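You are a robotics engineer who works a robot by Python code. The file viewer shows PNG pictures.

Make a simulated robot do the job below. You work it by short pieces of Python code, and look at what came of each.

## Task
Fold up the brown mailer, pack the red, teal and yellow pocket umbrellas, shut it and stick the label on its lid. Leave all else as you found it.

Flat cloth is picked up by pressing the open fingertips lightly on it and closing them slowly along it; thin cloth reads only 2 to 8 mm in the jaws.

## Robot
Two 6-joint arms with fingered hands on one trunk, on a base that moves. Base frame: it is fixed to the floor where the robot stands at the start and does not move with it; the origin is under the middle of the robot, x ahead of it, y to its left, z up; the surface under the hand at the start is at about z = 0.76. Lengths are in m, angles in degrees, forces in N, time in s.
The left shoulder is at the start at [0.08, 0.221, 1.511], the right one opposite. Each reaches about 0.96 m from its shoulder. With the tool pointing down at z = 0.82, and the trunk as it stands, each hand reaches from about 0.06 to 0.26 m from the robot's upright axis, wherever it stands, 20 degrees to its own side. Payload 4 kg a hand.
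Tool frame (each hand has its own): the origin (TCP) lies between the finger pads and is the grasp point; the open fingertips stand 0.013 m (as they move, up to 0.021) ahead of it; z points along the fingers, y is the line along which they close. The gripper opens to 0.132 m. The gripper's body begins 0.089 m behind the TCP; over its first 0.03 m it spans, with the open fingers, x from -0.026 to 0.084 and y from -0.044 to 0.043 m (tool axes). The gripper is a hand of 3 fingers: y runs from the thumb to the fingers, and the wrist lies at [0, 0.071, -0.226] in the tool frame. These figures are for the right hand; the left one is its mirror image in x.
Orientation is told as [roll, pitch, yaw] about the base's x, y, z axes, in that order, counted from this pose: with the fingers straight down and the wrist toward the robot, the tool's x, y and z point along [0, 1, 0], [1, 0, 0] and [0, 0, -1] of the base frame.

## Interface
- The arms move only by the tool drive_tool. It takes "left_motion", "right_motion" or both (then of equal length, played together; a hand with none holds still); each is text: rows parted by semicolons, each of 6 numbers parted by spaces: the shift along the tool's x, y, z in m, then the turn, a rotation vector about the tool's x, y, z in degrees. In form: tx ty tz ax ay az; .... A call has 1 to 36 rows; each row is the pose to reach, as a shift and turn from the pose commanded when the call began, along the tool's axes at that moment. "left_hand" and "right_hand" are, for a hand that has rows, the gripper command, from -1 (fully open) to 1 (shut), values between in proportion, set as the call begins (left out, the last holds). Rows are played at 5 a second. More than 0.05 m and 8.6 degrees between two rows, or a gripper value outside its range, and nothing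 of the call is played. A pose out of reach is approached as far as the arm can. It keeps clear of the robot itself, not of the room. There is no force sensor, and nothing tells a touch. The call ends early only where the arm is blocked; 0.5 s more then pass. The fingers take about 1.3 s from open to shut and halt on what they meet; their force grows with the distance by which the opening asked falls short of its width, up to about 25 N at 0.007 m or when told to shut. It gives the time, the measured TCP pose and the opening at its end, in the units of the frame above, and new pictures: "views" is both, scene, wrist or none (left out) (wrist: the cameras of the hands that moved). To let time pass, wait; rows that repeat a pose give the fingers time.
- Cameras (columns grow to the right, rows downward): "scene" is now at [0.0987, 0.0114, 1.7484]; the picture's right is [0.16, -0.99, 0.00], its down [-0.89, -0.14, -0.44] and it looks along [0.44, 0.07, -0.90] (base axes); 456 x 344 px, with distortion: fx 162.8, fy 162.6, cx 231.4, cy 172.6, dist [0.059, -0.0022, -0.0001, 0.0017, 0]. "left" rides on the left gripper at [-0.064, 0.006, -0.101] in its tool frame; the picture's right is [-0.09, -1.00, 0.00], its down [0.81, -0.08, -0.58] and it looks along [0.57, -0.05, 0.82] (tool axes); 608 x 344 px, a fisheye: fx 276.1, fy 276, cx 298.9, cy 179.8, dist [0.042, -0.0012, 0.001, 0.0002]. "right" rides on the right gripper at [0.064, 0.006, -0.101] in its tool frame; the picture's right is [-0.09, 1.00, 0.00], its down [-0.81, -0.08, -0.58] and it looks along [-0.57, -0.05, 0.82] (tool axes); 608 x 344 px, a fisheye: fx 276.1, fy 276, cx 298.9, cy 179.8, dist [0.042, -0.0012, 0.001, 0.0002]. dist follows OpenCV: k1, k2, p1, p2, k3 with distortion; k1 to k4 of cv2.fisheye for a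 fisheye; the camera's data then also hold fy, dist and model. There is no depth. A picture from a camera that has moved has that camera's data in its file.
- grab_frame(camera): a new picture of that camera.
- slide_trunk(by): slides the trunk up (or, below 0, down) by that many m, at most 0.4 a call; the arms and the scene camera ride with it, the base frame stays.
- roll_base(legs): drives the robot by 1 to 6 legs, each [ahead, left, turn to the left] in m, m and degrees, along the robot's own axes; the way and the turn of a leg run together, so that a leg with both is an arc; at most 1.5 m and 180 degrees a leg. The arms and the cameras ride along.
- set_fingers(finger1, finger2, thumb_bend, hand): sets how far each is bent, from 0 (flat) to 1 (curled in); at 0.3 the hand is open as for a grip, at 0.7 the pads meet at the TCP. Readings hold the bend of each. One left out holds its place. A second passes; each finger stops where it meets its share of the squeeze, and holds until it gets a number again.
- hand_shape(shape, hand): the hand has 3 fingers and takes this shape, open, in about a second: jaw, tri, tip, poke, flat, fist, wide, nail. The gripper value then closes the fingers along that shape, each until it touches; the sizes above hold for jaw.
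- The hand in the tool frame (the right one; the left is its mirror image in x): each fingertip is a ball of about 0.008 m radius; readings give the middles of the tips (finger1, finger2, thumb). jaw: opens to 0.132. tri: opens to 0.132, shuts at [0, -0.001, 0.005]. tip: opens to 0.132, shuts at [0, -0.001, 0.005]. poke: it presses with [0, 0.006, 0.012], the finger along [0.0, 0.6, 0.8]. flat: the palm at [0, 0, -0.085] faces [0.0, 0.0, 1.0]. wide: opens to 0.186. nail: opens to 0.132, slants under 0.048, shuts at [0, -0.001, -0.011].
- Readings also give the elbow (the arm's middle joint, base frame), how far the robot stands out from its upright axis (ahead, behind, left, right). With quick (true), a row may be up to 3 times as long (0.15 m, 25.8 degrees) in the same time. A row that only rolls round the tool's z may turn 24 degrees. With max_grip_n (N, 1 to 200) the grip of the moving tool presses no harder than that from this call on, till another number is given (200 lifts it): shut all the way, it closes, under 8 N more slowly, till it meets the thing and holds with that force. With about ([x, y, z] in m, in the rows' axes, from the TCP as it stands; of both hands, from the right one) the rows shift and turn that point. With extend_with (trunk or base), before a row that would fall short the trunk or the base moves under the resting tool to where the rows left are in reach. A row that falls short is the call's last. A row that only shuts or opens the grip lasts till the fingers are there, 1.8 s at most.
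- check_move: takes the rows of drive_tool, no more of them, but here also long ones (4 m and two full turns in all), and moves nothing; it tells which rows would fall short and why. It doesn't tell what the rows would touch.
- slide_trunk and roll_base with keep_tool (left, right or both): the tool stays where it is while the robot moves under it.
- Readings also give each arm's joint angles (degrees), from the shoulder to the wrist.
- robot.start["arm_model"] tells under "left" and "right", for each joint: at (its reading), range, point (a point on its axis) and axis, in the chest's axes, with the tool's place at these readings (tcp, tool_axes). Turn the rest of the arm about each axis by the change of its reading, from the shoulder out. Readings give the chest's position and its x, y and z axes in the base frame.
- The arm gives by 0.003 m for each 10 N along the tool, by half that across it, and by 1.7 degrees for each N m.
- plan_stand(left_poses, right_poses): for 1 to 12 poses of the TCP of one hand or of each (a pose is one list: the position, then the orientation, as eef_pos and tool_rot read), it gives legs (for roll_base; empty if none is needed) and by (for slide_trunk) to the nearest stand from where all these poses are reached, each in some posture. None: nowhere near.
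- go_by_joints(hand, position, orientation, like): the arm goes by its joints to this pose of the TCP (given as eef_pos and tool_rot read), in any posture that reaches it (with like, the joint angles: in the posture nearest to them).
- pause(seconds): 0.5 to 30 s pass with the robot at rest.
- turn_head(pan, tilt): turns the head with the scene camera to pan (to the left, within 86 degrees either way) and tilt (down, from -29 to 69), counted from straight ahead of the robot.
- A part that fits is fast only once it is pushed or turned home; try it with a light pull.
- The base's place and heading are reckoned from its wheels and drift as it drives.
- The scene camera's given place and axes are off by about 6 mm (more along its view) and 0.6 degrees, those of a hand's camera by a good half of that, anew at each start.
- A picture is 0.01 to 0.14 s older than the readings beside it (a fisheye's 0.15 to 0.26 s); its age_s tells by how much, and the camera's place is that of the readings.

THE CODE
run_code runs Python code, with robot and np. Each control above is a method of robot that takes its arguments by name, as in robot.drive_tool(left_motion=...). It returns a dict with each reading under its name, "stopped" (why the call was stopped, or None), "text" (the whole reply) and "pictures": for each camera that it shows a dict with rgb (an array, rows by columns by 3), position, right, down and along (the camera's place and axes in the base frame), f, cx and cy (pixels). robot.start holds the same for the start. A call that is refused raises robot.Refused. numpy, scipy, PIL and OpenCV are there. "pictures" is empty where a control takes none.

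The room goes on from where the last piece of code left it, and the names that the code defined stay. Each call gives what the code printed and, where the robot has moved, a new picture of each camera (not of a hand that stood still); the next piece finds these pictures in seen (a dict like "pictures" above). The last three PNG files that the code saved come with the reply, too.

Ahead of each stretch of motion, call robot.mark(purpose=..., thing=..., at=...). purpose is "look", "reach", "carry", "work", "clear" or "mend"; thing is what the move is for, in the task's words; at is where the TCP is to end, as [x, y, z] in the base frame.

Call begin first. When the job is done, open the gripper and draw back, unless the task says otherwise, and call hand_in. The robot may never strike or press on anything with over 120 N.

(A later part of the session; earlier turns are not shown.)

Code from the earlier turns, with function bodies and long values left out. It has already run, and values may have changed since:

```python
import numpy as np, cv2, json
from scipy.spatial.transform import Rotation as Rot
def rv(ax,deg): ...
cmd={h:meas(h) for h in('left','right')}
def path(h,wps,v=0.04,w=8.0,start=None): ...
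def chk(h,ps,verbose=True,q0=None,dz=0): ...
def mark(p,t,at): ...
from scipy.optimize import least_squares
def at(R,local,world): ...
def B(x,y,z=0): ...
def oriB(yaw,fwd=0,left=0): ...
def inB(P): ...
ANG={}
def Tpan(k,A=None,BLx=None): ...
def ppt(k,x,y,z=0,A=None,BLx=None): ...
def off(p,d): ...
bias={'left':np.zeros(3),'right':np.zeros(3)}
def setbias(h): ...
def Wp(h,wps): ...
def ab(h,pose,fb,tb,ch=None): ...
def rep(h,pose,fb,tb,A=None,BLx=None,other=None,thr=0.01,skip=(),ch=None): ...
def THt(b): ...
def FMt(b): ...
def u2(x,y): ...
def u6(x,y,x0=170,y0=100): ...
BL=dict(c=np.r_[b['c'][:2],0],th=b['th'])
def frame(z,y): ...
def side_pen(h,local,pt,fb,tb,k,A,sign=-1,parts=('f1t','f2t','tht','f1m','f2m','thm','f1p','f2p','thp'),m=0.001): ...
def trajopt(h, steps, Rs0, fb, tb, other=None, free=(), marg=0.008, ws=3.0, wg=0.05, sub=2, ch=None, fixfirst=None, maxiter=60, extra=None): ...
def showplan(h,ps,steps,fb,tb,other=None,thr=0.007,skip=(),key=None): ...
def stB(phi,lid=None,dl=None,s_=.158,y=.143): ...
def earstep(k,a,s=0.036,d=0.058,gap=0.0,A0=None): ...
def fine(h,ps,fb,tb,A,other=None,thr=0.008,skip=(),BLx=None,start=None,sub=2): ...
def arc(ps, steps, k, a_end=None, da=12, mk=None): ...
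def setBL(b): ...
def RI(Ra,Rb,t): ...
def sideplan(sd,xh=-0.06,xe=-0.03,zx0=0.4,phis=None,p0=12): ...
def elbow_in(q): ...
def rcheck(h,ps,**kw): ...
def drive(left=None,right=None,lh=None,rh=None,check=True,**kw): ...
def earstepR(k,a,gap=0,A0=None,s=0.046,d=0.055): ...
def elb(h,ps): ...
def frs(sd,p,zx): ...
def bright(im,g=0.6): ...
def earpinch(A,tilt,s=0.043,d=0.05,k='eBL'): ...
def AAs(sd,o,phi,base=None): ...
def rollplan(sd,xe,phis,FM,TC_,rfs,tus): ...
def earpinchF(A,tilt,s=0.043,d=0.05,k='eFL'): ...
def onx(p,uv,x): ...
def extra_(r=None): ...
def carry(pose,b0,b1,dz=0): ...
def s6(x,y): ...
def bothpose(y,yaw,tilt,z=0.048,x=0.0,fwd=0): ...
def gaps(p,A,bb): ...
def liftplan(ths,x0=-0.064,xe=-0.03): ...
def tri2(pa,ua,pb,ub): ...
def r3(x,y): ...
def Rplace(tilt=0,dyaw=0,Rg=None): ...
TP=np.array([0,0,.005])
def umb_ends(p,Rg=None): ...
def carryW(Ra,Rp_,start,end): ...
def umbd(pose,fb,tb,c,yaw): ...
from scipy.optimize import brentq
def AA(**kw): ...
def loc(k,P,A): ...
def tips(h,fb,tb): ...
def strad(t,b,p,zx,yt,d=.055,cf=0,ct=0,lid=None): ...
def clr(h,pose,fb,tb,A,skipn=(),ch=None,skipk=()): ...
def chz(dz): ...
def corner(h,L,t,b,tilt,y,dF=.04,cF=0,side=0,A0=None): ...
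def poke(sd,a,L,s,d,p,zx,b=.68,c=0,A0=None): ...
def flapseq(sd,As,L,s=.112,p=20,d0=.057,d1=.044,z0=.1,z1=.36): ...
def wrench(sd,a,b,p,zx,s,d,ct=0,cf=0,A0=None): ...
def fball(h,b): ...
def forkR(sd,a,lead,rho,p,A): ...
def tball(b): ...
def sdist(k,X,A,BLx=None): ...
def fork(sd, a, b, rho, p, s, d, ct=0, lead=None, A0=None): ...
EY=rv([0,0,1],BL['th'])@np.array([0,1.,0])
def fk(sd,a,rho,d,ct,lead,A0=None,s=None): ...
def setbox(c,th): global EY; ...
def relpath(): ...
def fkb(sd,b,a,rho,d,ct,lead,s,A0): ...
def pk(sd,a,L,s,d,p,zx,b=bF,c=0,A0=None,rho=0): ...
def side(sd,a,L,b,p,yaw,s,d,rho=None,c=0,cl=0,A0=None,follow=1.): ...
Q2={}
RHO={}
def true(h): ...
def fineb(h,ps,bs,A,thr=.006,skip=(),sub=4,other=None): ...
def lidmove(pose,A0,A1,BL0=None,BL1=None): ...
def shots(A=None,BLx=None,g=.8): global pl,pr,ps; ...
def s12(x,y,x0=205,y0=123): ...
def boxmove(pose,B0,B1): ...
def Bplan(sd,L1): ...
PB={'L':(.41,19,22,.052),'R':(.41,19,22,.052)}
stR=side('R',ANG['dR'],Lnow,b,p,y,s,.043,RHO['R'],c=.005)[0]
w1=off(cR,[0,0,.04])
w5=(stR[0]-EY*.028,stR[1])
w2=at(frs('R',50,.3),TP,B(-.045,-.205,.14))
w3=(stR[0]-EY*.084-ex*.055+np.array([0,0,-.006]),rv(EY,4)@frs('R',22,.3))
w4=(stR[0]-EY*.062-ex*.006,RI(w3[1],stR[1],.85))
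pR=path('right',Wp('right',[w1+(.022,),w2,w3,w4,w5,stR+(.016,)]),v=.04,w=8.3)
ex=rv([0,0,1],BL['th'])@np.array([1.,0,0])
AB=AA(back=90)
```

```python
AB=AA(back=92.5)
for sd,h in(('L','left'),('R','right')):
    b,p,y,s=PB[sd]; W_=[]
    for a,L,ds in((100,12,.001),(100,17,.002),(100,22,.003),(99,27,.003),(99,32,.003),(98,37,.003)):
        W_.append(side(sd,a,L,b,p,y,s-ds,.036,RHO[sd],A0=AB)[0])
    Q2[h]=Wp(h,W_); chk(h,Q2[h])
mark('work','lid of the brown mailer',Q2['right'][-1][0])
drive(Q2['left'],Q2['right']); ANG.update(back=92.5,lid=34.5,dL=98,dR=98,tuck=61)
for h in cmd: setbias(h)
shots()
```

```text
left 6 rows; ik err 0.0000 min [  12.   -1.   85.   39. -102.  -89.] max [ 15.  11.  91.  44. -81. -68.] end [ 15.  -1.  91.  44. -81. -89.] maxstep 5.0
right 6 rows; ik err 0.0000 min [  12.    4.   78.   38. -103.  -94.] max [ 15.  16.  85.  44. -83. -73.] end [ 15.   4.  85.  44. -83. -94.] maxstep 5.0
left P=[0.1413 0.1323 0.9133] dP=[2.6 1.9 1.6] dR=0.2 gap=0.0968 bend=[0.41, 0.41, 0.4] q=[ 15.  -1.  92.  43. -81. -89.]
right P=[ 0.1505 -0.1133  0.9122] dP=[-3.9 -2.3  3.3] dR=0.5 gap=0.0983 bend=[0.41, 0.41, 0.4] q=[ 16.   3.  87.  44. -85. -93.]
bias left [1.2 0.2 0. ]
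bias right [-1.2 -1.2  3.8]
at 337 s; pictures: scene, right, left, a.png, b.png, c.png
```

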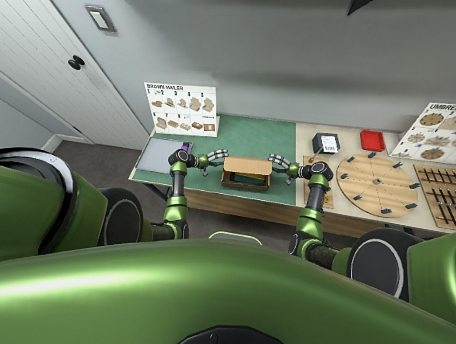

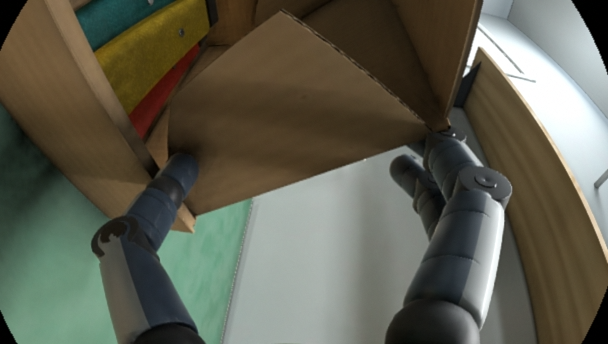

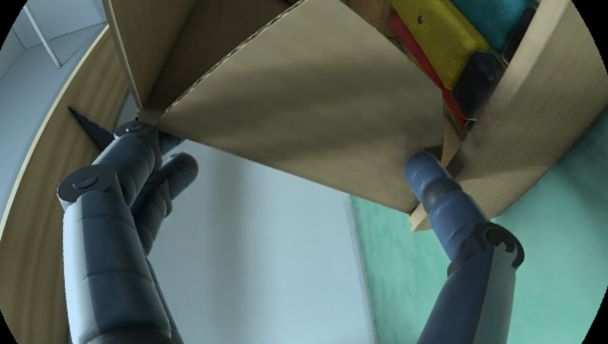

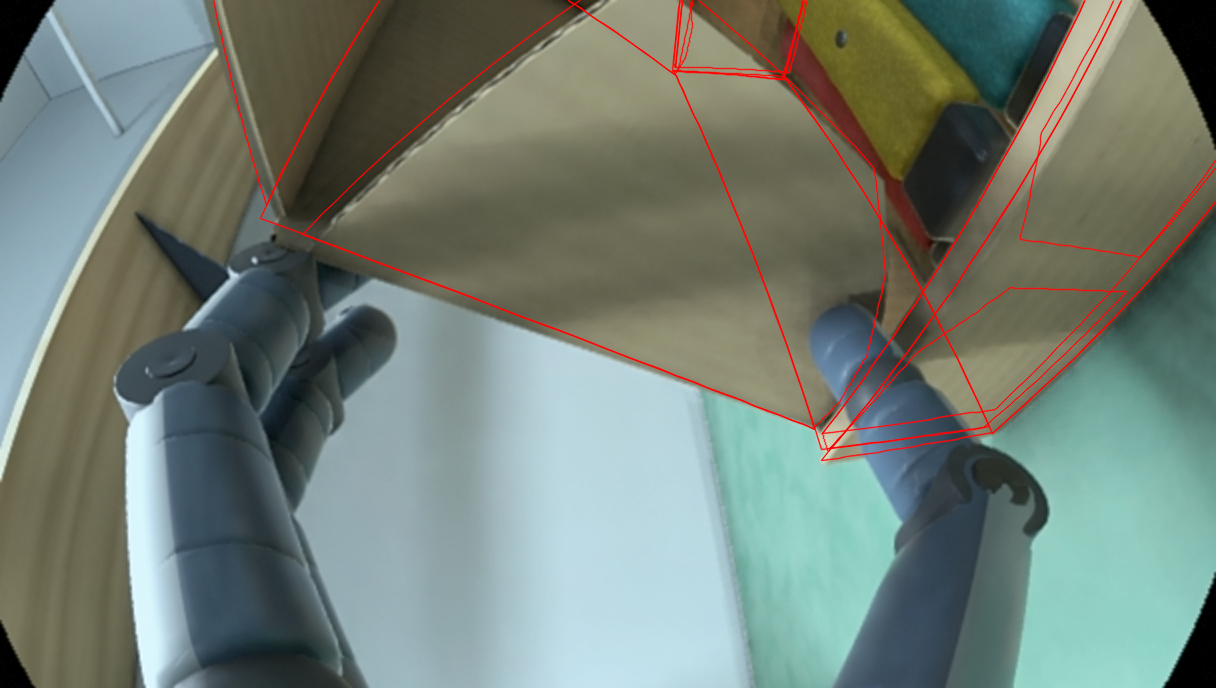

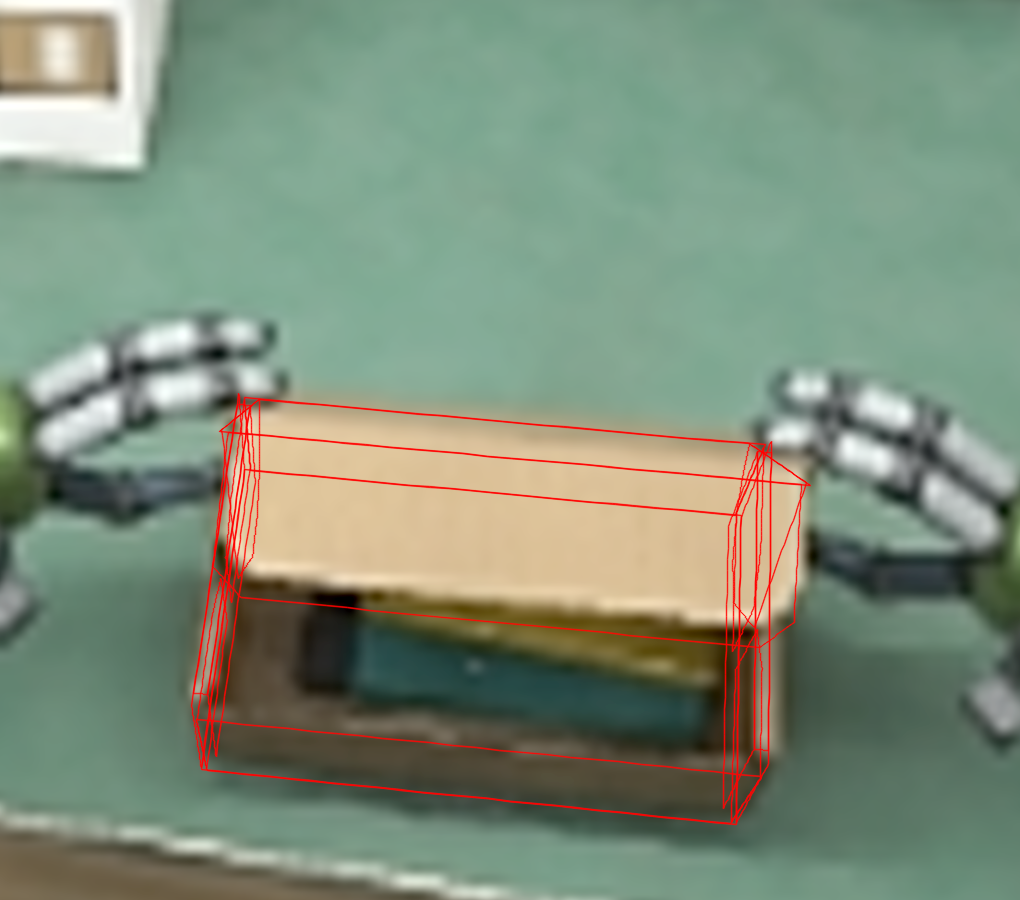

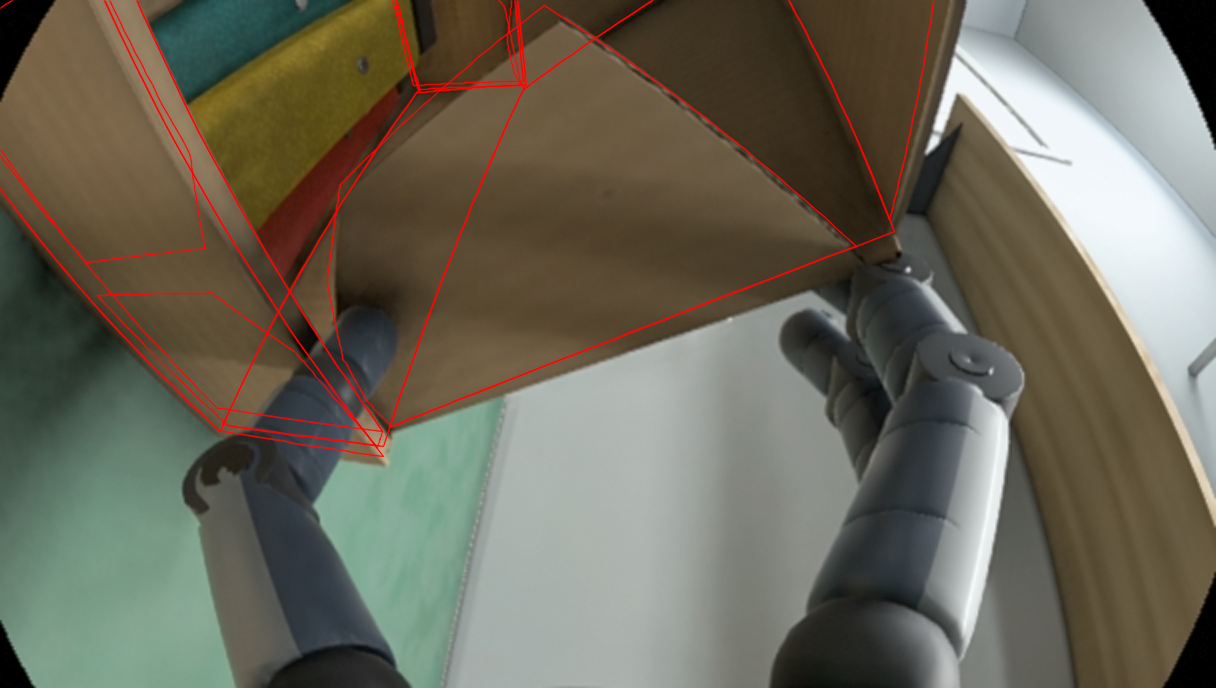

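```python
ANG.update(back=93,lid=32.3,dL=96,dR=96,tuck=61); AB=AA(dL=90,dR=90)
for sd,h in(('L','left'),('R','right')):
    P_,R_=true(h); print(h,[loc('lid',P_+R_@x,ANG).round(4).tolist() for x in tips(h,.41,.405)])
def presslid(sd,L,s,y,p,yaw,roll,b=.41,c=0,A0=None):
    h='right' if sd=='R' else 'left'; sg=-1 if sd=='R' else 1
    A=dict(A0 or AB); A['lid']=L+90-A['back']; R=rv(EY,-roll)@rv([0,0,1],sg*yaw)@frs(sd,p,0); T=tips(h,b,b)
    P=ppt('lid',s,sg*y,-.0095-c,A)-R@T[0]; C,r=fball(h,b)
    for _ in range(3):
        e=(sdist('lid',P+C@R.T,A)[0]-r).min()-.0015-c
        if e<-1e-4: P=P+Tpan('lid',A)[:3,2]*e
    return (P,R),A
# present orientation in these terms
for sd,h,sg in(('L','left',1),('R','right',-1)):
    f=lambda x:Rot.from_matrix(cmd[h][1].T@rv(EY,-x[2])@rv([0,0,1],sg*x[1])@frs(sd,x[0],0)).as_rotvec()
    print(least_squares(f,[20,20,8]).x.round(1))
for sd,h in(('L','left'),('R','right')):
  for L,p,yaw,roll in((37,35,17,4),(41,41,17,4),(47,45,17,4),(52,47,17,5)):
    po,A=presslid(sd,L,.314,.103,p,yaw,roll); print(sd,L,rep(h,po,.41,.41,A,thr=.012))
```

```text
left [[0.3099, 0.1055, -0.01], [0.2991, 0.1135, -0.03], [0.2091, 0.1256, 0.0378]]
right [[0.3106, -0.1052, -0.0108], [0.2999, -0.1132, -0.0307], [0.2099, -0.1253, 0.037]]
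[ 8.2 19.3  7. ]
[ 8.2 19.3  7. ]
L 37 dL:f1m=6 dL:f1t=7 lid:f1m=4 lid:f1t=1 tuck:f1m=4 tuck:f1t=5 q=[8, 0, 107, 15, -100, -76]
L 41 dL:f1m=9 dL:f1t=9 lid:f1m=6 lid:f1t=2 tuck:f1m=6 tuck:f1t=7 q=[6, 0, 110, 9, -103, -74]
L 47 dL:f1m=11 dL:f1t=10 lid:f1m=9 lid:f1t=2 tuck:f1m=9 tuck:f1t=8 q=[4, -2, 111, 5, -104, -74]
L 52 dL:f1t=11 lid:f1m=10 lid:f1t=2 tuck:f1m=10 tuck:f1t=9 q=[3, -3, 112, 3, -103, -73]
R 37 dR:f1m=6 dR:f1t=7 lid:f1m=4 lid:f1t=2 tuck:f1m=4 tuck:f1t=5 q=[9, 4, 103, 16, -101, -81]
R 41 dR:f1m=9 dR:f1t=9 lid:f1m=6 lid:f1t=2 tuck:f1m=6 tuck:f1t=7 q=[7, 3, 106, 10, -104, -80]
R 47 dR:f1m=11 dR:f1t=10 lid:f1m=9 lid:f1t=2 tuck:f1m=9 tuck:f1t=8 q=[5, 2, 108, 6, -104, -79]
R 52 dR:f1t=11 lid:f1m=10 lid:f1t=2 tuck:f1m=10 tuck:f1t=9 q=[5, 0, 109, 4, -103, -79]
at 337 s; pictures: none, as the robot has not moved
```

```python
SW=((36,16),(38,24),(42,30),(47,35),(52,38))
for sd,h in(('L','left'),('R','right')):
    Q2[h]=Wp(h,[presslid(sd,L,.311,.104,p,19,6)[0] for L,p in SW]); chk(h,Q2[h])
    fineb(h,Q2[h],.41,lambda t:AA(dL=90,dR=90,lid=np.interp(t,range(6),[35.3]+[x[0] for x in SW])-3),thr=.008,skip=('lid','tuck'))
bC=.53
def cornerL(L,t,d,y,tilt=None,cF=0,cT=0,back=91,b=bC):
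    A=AA(dL=90,dR=90,back=back,tuck=t,lid=L+90-back)
    def pose(tl): R=oriB(-180,tl,0); return ppt('tuck',.329+d,y,-.0095-cF,A)-R@FMt(b),R
    def f(tl): P,R=pose(tl); return -loc('lid',P+R@THt(b),A)[2]-.0095-cT
    if tilt is None: tilt=brentq(f,-60,75)
    P,R=pose(tilt); return (P,R),A,tilt,f(tilt)+cT,.329-loc('lid',P+R@THt(b),A)[0]
for L,t,d,cT in((52,61,.052,.012),(52,85,.049,.008),(52,107,.046,0),(60,107,.046,0),(66,107,.046,0),(71,104,.046,0)):
    po,A,tl,c,e=cornerL(L,t,d,.01,cT=cT); print(L,t,'tilt',round(tl),'e %.3f'%e,'tip',inB(ppt('tuck',.4,0,0,A)).round(3),rep('left',po,bC,bC,A,thr=.012,other=ab('right',presslid('R',min(L,52),.311,.104,38,19,6)[0],.41,.41))); elb('left',[po])
```

```text
left 5 rows; ik err 0.0000 min [  7.  -6.  97.  12. -95. -84.] max [ 14.  -1. 110.  35. -86. -75.] end [  7.  -6. 110.  12. -95. -75.] maxstep 8.0
   0 dL:f1m=-1 dL:f1t=1 dL:tht=-1 [14, -1, 97, 35, -86, -84] 
   1 dL:f1m=2 dL:f1t=3 [12, -2, 102, 27, -90, -80] 
   2 dL:f1m=2 dL:f1t=4 [10, -3, 106, 20, -92, -77] 
   3 dL:f1m=5 dL:f1t=6 [9, -4, 109, 15, -95, -75] 
   4 dL:f1m=7 dL:f1t=7 [7, -6, 110, 12, -95, -75] 
right 5 rows; ik err 0.0000 min [  9.  -2.  92.  13. -96. -88.] max [ 14.   3. 105.  36. -87. -80.] end [  9.  -2. 105.  13. -96. -80.] maxstep 8.0
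   0 dR:f1m=0 dR:f1t=2 dR:tht=-1 [14, 3, 92, 36, -88, -88] 
   1 dR:f1m=2 dR:f1t=3 [12, 2, 98, 27, -92, -84] 
   2 dR:f1m=2 dR:f1t=4 [11, 1, 102, 21, -94, -82] 
   3 dR:f1m=5 dR:f1t=6 [10, -1, 105, 16, -96, -81] 
   4 dR:f1m=7 dR:f1t=7 [9, -2, 106, 13, -96, -80] 
52 61 tilt 21 e 0.003 tip [-0.112  0.     0.151] tuck:f1t=1 tuck:f2t=1 q=[-44, -8, 120, -43, -68, -134]
[(0.067, 0.229)]
52 85 tilt 26 e 0.017 tip [-0.095  0.     0.127] lid:tht=9 tuck:f1t=1 tuck:f2t=1 q=[-45, -10, 117, -50, -62, -127]
[(0.059, 0.237)]
52 107 tilt 12 e 0.050 tip [-0.072  0.     0.113] lid:tht=1 tuck:f1t=2 tuck:f2t=2 q=[-38, -2, 112, -33, -69, -140]
[(0.096, 0.204)]
60 107 tilt 20 e 0.050 tip [-0.075 -0.     0.091] lid:tht=1 tuck:f1t=2 tuck:f2t=2 q=[-42, -7, 111, -44, -61, -129]
[(0.07, 0.226)]
66 107 tilt 26 e 0.050 tip [-0.076 -0.     0.074] lid:tht=1 tuck:f1t=1 tuck:f2t=2 q=[-45, -10, 109, -54, -56, -119]
[(0.056, 0.24)]
71 104 tilt 31 e 0.047 tip [-0.078 -0.     0.06 ] front:f1t=3 front:f2t=3 lid:tht=1 tuck:f1t=2 tuck:f2t=2 q=[-48, -12, 106, -64, -54, -109]
[(0.048, 0.251)]
at 337 s; pictures: none, as the robot has not moved
```

```python
mark('work','lid of the brown mailer',Q2['right'][-1][0])
drive(Q2['left'],Q2['right']); ANG.update(back=93,lid=49,dL=90,dR=90,tuck=61)
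for h in cmd: setbias(h)
shots()
```

```text
left P=[0.0939 0.1501 0.8994] dP=[ 1.  -0.3  2.3] dR=0.1 gap=0.0951 bend=[0.41, 0.41, 0.41] q=[  7.  -6. 111.  12. -95. -74.]
right P=[ 0.1096 -0.1389  0.8947] dP=[-1.2 -2.7  1.4] dR=0.4 gap=0.0962 bend=[0.4, 0.41, 0.41] q=[  9.  -3. 106.  13. -96. -81.]
bias left [ 0.1 -0.7  0.3]
bias right [-0.4 -0.6  4. ]
at 338 s; pictures: scene, right, left, a.png, b.png, c.png
```

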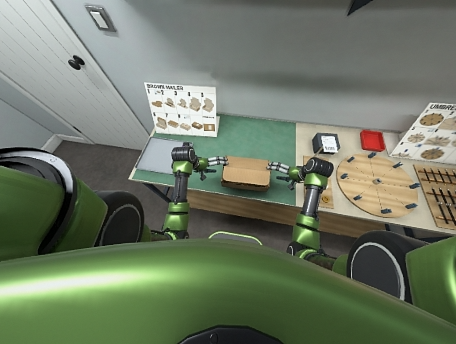

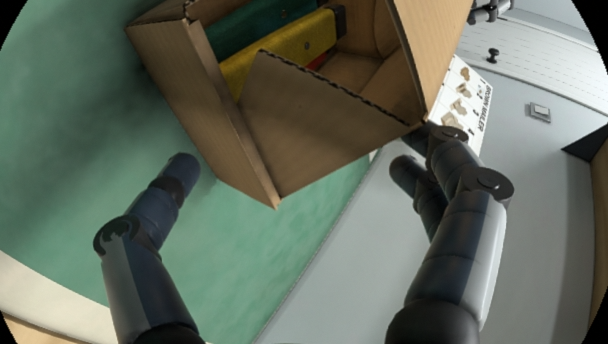

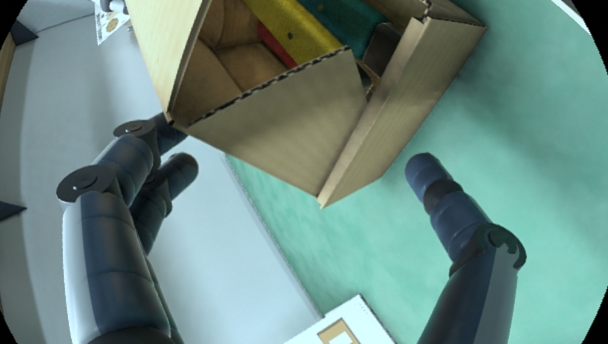

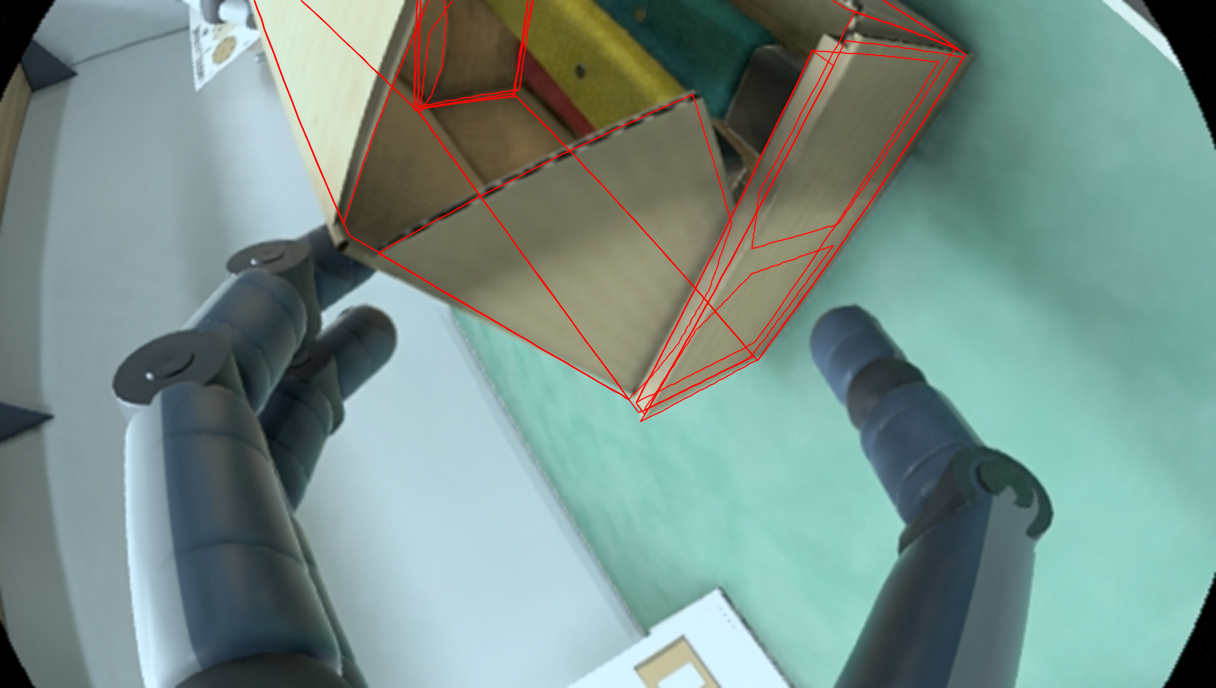

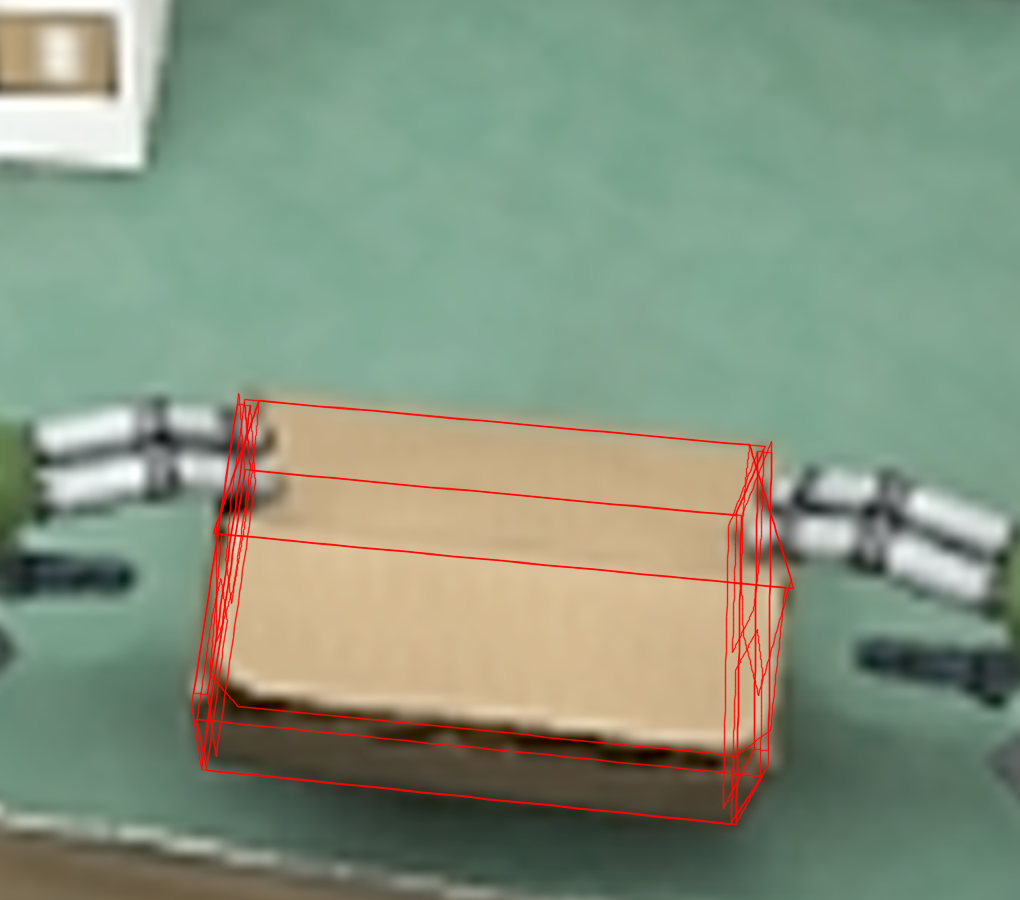

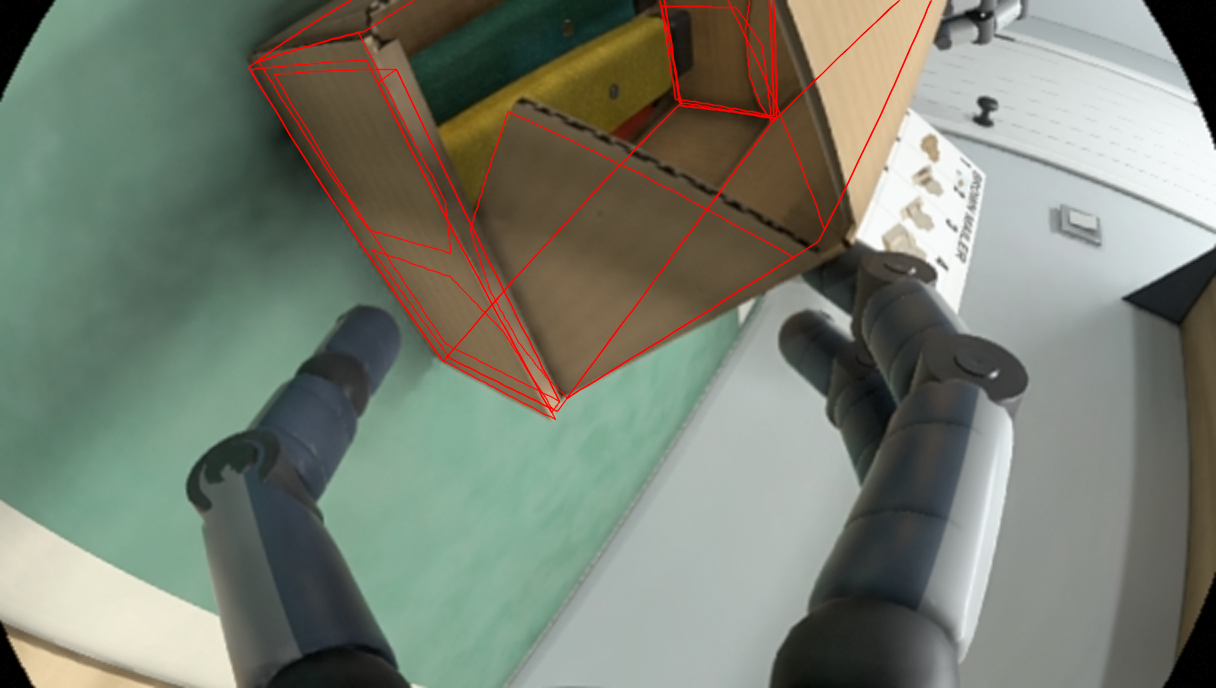

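```python
ANG.update(back=93,lid=48,tuck=61); setbox([.1275,.008],3.0); ex=rv([0,0,1],BL['th'])@np.array([1.,0,0])
cL=true('left'); pre=cornerL(51,61,.052,.005,tilt=13,cF=.006,back=93)[0]
w1=(cL[0]+np.array([.008,.008,.028]),cL[1])
w2=(B(-.045,.135,.215),RI(cL[1],pre[1],.45)); w3=(B(-.062,.06,.218),RI(cL[1],pre[1],.85)); w4=off(pre,[0,.008,.014])
pL1=path('left',Wp('left',[w1]),v=.02); pL2=path('left',Wp('left',[w2,w3,w4,pre]),v=.035,w=8.4,start=pL1[-1]); pL=pL1+pL2; print(len(pL1),len(pL2)); chk('left',pL); elb('left',pL)
fineb('left',pL,lambda t:.41 if t<2 else min(.53,.41+.06*(t-2)),ANG,thr=.012,other=ab('right',true('right'),.41,.41)); rcheck('left',pL);
```

```text
2 17
left 19 rows; ik err 0.0000 min [ -42.   -5.  111.  -35. -100. -142.] max [  9.  -2. 128.  13. -75. -75.] end [ -42.   -4.  120.  -35.  -75. -140.] maxstep 5.0
[(0.083, 0.221), (0.09, 0.222), (0.093, 0.222), (0.095, 0.222), (0.097, 0.221), (0.099, 0.22), (0.099, 0.22), (0.1, 0.219), (0.099, 0.218), (0.097, 0.217), (0.095, 0.215), (0.092, 0.215), (0.09, 0.214), (0.088, 0.214), (0.086, 0.214), (0.086, 0.213), (0.086, 0.212), (0.087, 0.211), (0.087, 0.21)]
   0 dL:f1m=9 dL:f1t=9 lid:f1m=8 lid:f1t=2 tuck:f1m=8 tuck:f1t=8 [8, -5, 111, 12, -98, -75] 
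   3 lid:f1t=10 tuck:f1t=10 [5, -3, 117, 6, -101, -85] 
   4 lid:f1t=10 tuck:f1t=10 [3, -3, 118, 3, -101, -91] 
   18 lid:tht=11 tuck:f1t=8 tuck:f2t=8 tuck:tht=12 [-42, -4, 120, -35, -75, -140] 
check: ['every row is in reach', 'left fingertips at the last pose, as now bent (base frame): [[0.558, 0.122, 0.935], [0.549, 0.099, 0.935], [0.654, 0.066, 0.962]]']
at 338 s; pictures: scene
```

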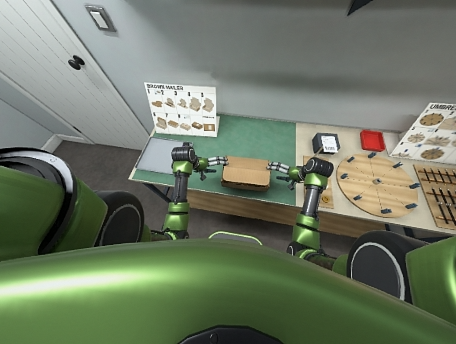

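```python
mark('reach','tuck flap of the brown mailer',pre[0])
drive(pL1); drive(pL2,lh=.15)
for h in cmd: setbias(h)
shots()
```

```text
left P=[0.1009 0.1572 0.9285] dP=[ 0.1 -1.2  3.4] dR=0.1 gap=0.0952 bend=[0.41, 0.41, 0.41] q=[   8.   -4.  114.   12. -100.  -74.]
left P=[0.0601 0.0108 0.9539] dP=[-0.2  0.7  2.5] dR=0.1 gap=0.0556 bend=[0.53, 0.53, 0.53] q=[ -42.   -4.  120.  -35.  -76. -140.]
bias left [0.4 0.5 0.5]
bias right [-0.7 -0.7  4.3]
at 343 s; pictures: scene, left, a.png, b.png, c.png
```

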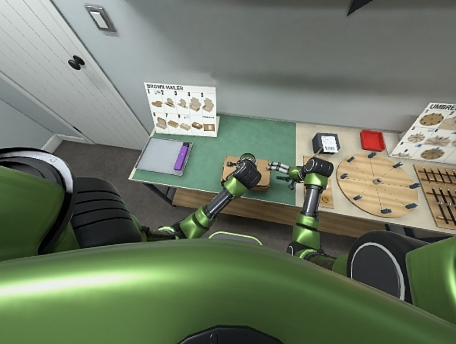

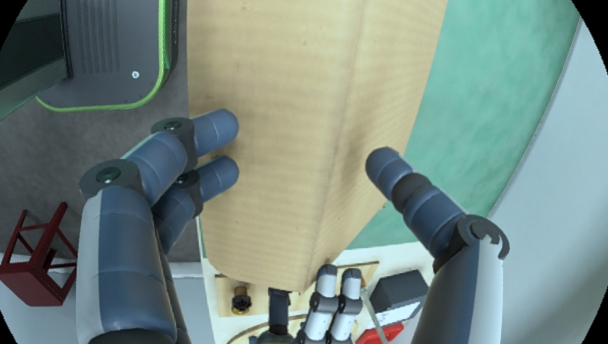

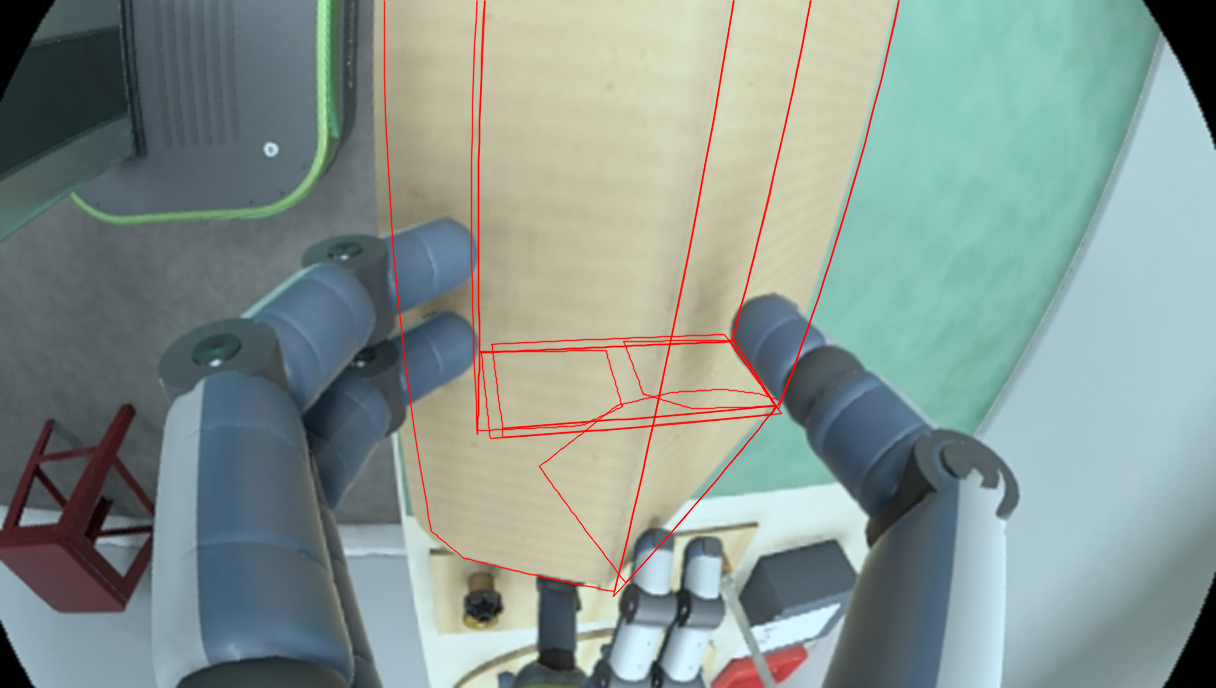

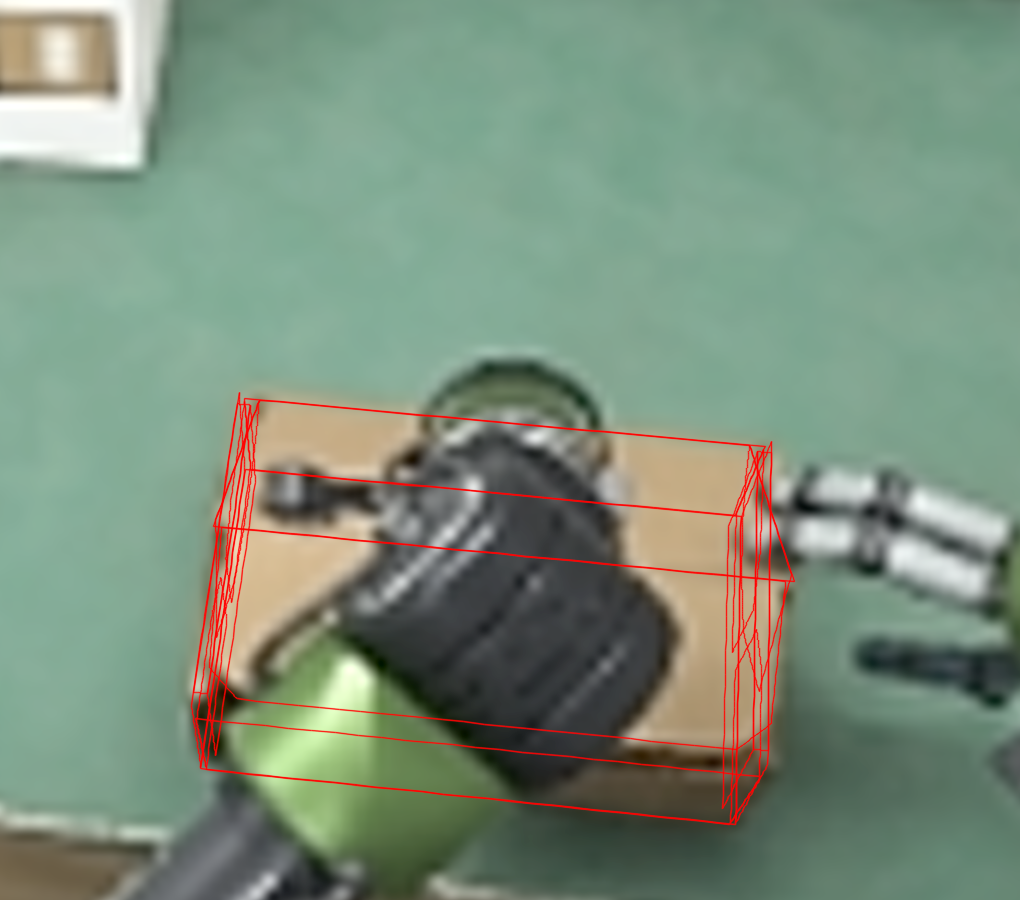

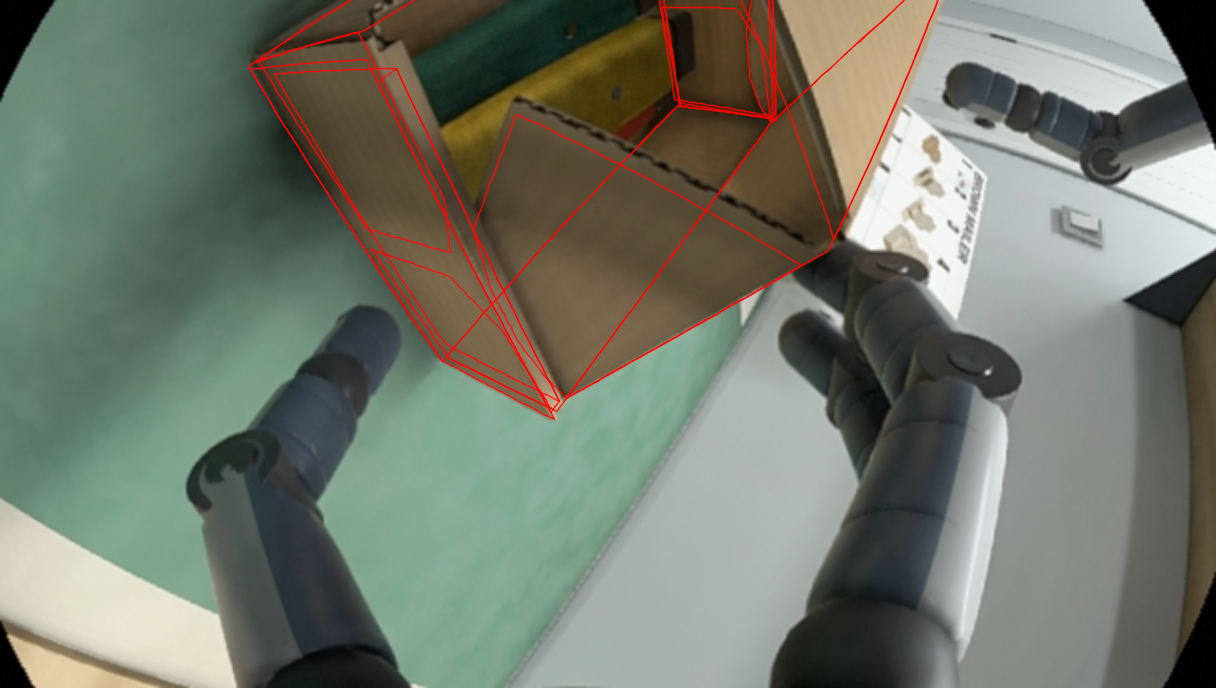

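```python
W_=[]
for L,t,d,cT,bk in((51.5,63,.053,.003,93),(52,73,.052,.003,93),(52.5,83,.051,.003,92.5),(53,92,.050,.002,92),(53.5,100,.049,.001,91.5),(54,107,.048,0,91)):
    po,A,tl,c,e=cornerL(L,t,d,.005,cT=cT,back=bk); W_.append(po); print(L,t,round(tl),round(e,3))
pL=path('left',Wp('left',W_),v=.02); print(len(pL)); chk('left',pL)
mark('work','tuck flap of the brown mailer',pL[-1][0])
drive(pL); ANG.update(back=91,lid=53,tuck=107); setbias('left')
shots()
```

```text
51.5 63 11 0.014
52 73 16 0.017
52.5 83 21 0.022
53 92 21 0.03
53.5 100 19 0.039
54 107 17 0.048
6
left 6 rows; ik err 0.0000 min [ -44.   -7.  112.  -44.  -76. -140.] max [ -40.   -3.  118.  -33.  -64. -131.] end [ -40.   -4.  112.  -39.  -65. -135.] maxstep 6.0
left P=[0.0862 0.0112 0.9111] dP=[0.3 0.9 1.6] dR=0.2 gap=0.0564 bend=[0.53, 0.53, 0.53] q=[ -40.   -4.  112.  -39.  -65. -134.]
bias left [ 0.9 -0.5  1.4]
at 345 s; pictures: scene, left, a.png, b.png, c.png
```

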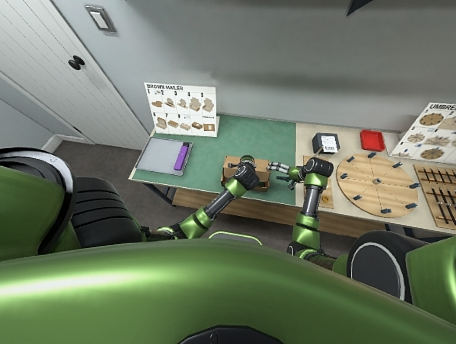

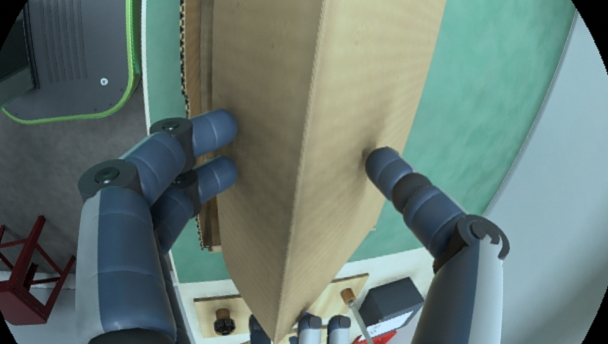

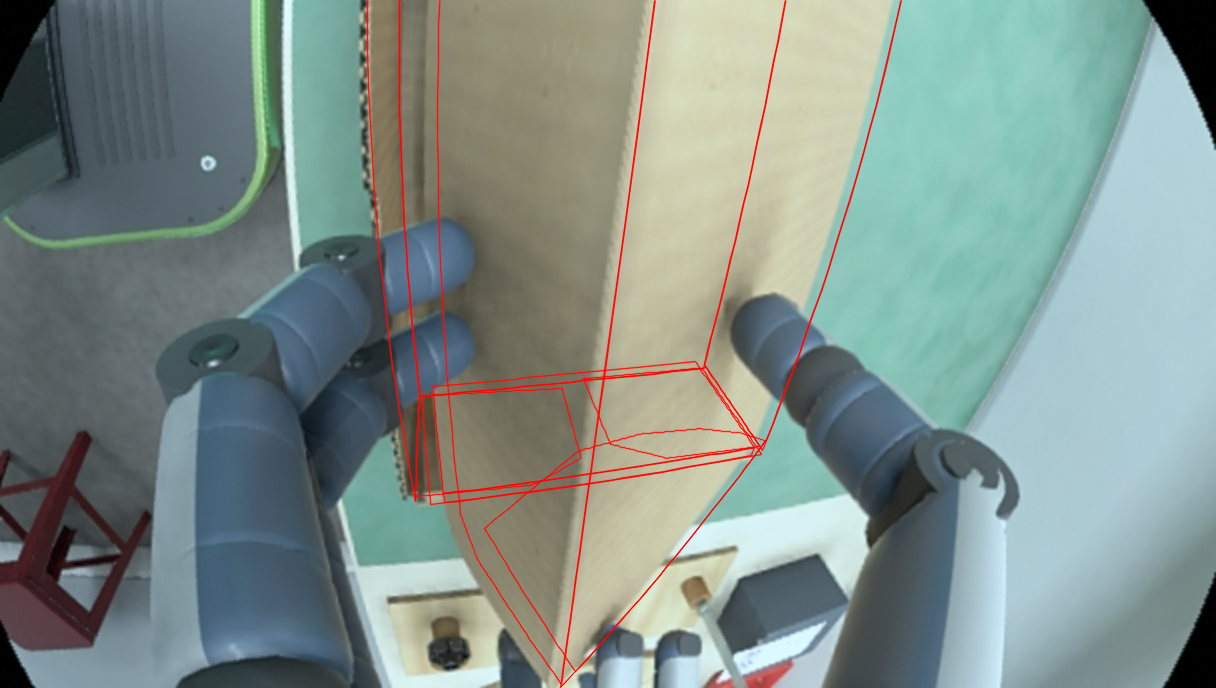

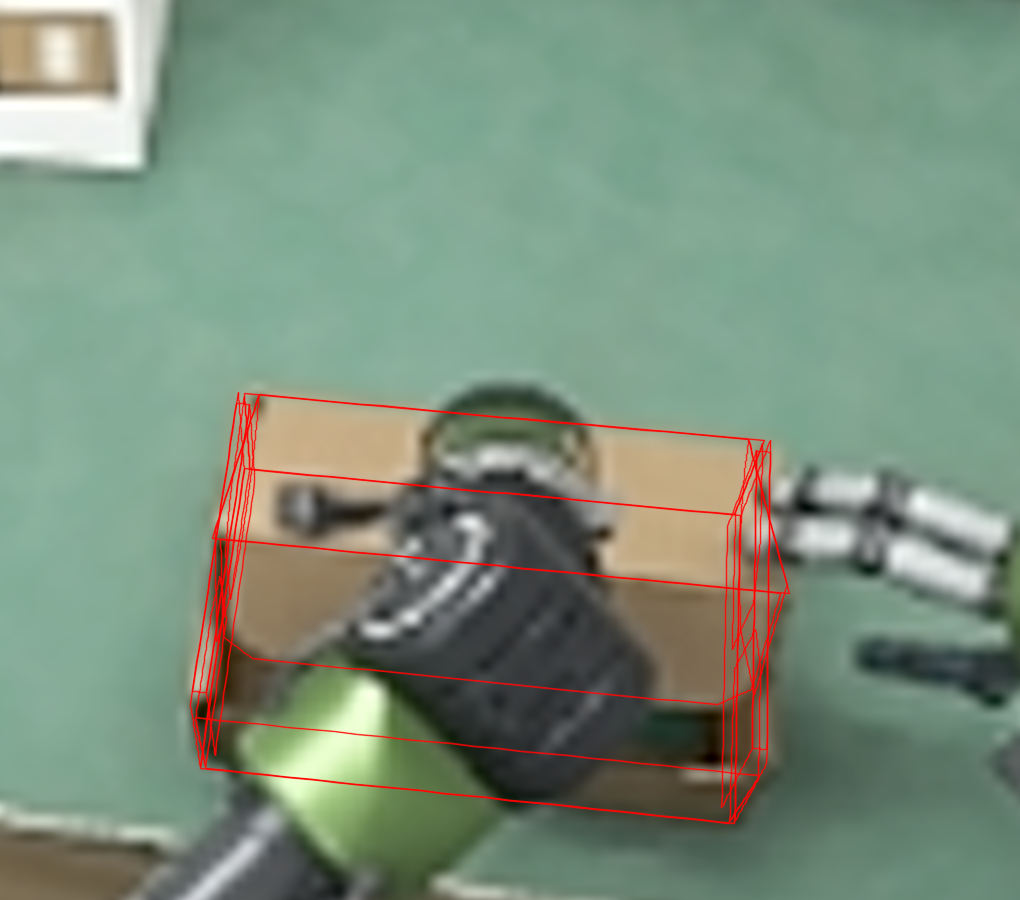

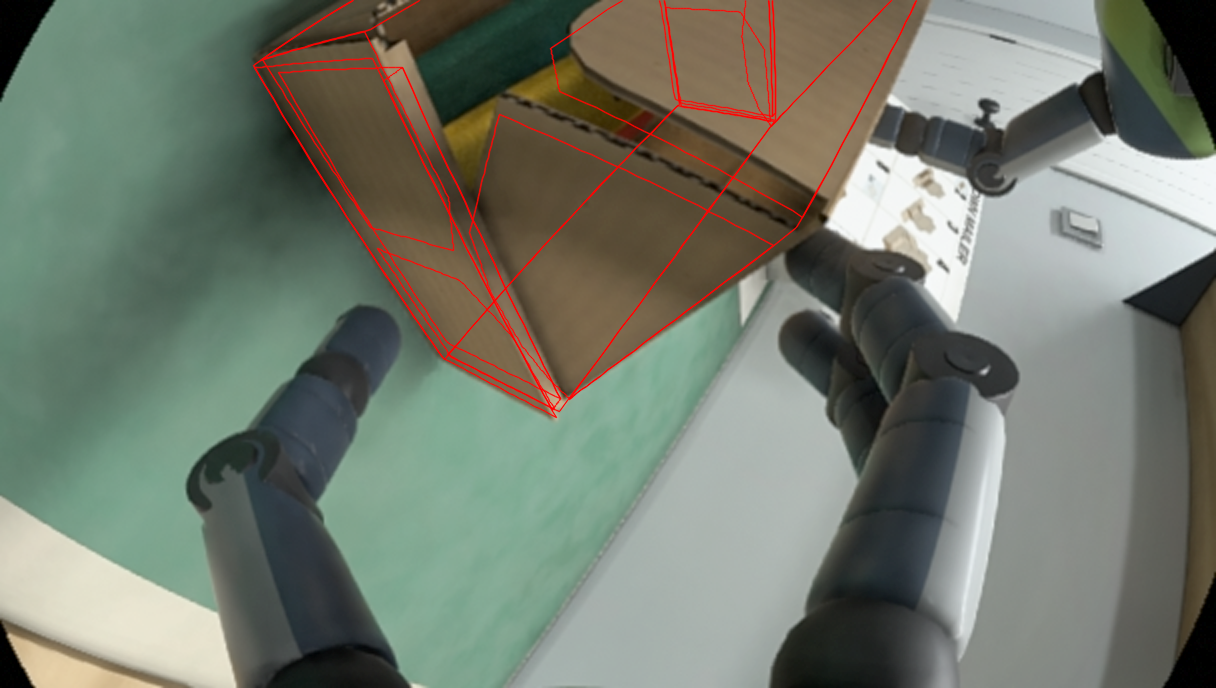

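```python
A_0=AA(back=92.5,lid=51.5); cL=true('left')
pL=Wp('left',[lidmove(cL,A_0,AA(back=92.5,lid=l)) for l in(54,57.5,61,64.5,68)]); chk('left',pL)
print(rep('left',(pL[-1][0]+bias['left'],pL[-1][1]),bC,bC,AA(back=92.5,lid=68,tuck=105),thr=.012))
mark('work','lid of the brown mailer (tuck into the box)',pL[-1][0])
drive(pL); ANG.update(back=92.5,lid=68,tuck=105); setbias('left')
shots()
```

```text
left 5 rows; ik err 0.0000 min [ -49.  -12.  105.  -67.  -63. -131.] max [ -42.   -6.  111.  -42.  -54. -107.] end [ -49.  -12.  105.  -67.  -54. -107.] maxstep 7.0
front:f1m=12 front:f1t=4 front:f2m=12 front:f2t=4 lid:tht=3 tuck:f1t=-2 tuck:f2t=-2 q=[-49, -12, 105, -66, -54, -107]
left P=[0.0735 0.01   0.8727] dP=[2.8 0.5 1.2] dR=0.3 gap=0.0565 bend=[0.53, 0.53, 0.52] q=[ -49.  -12.  105.  -66.  -54. -107.]
bias left [ 1.9 -0.5  1.9]
at 347 s; pictures: scene, left, a.png, b.png, c.png
```

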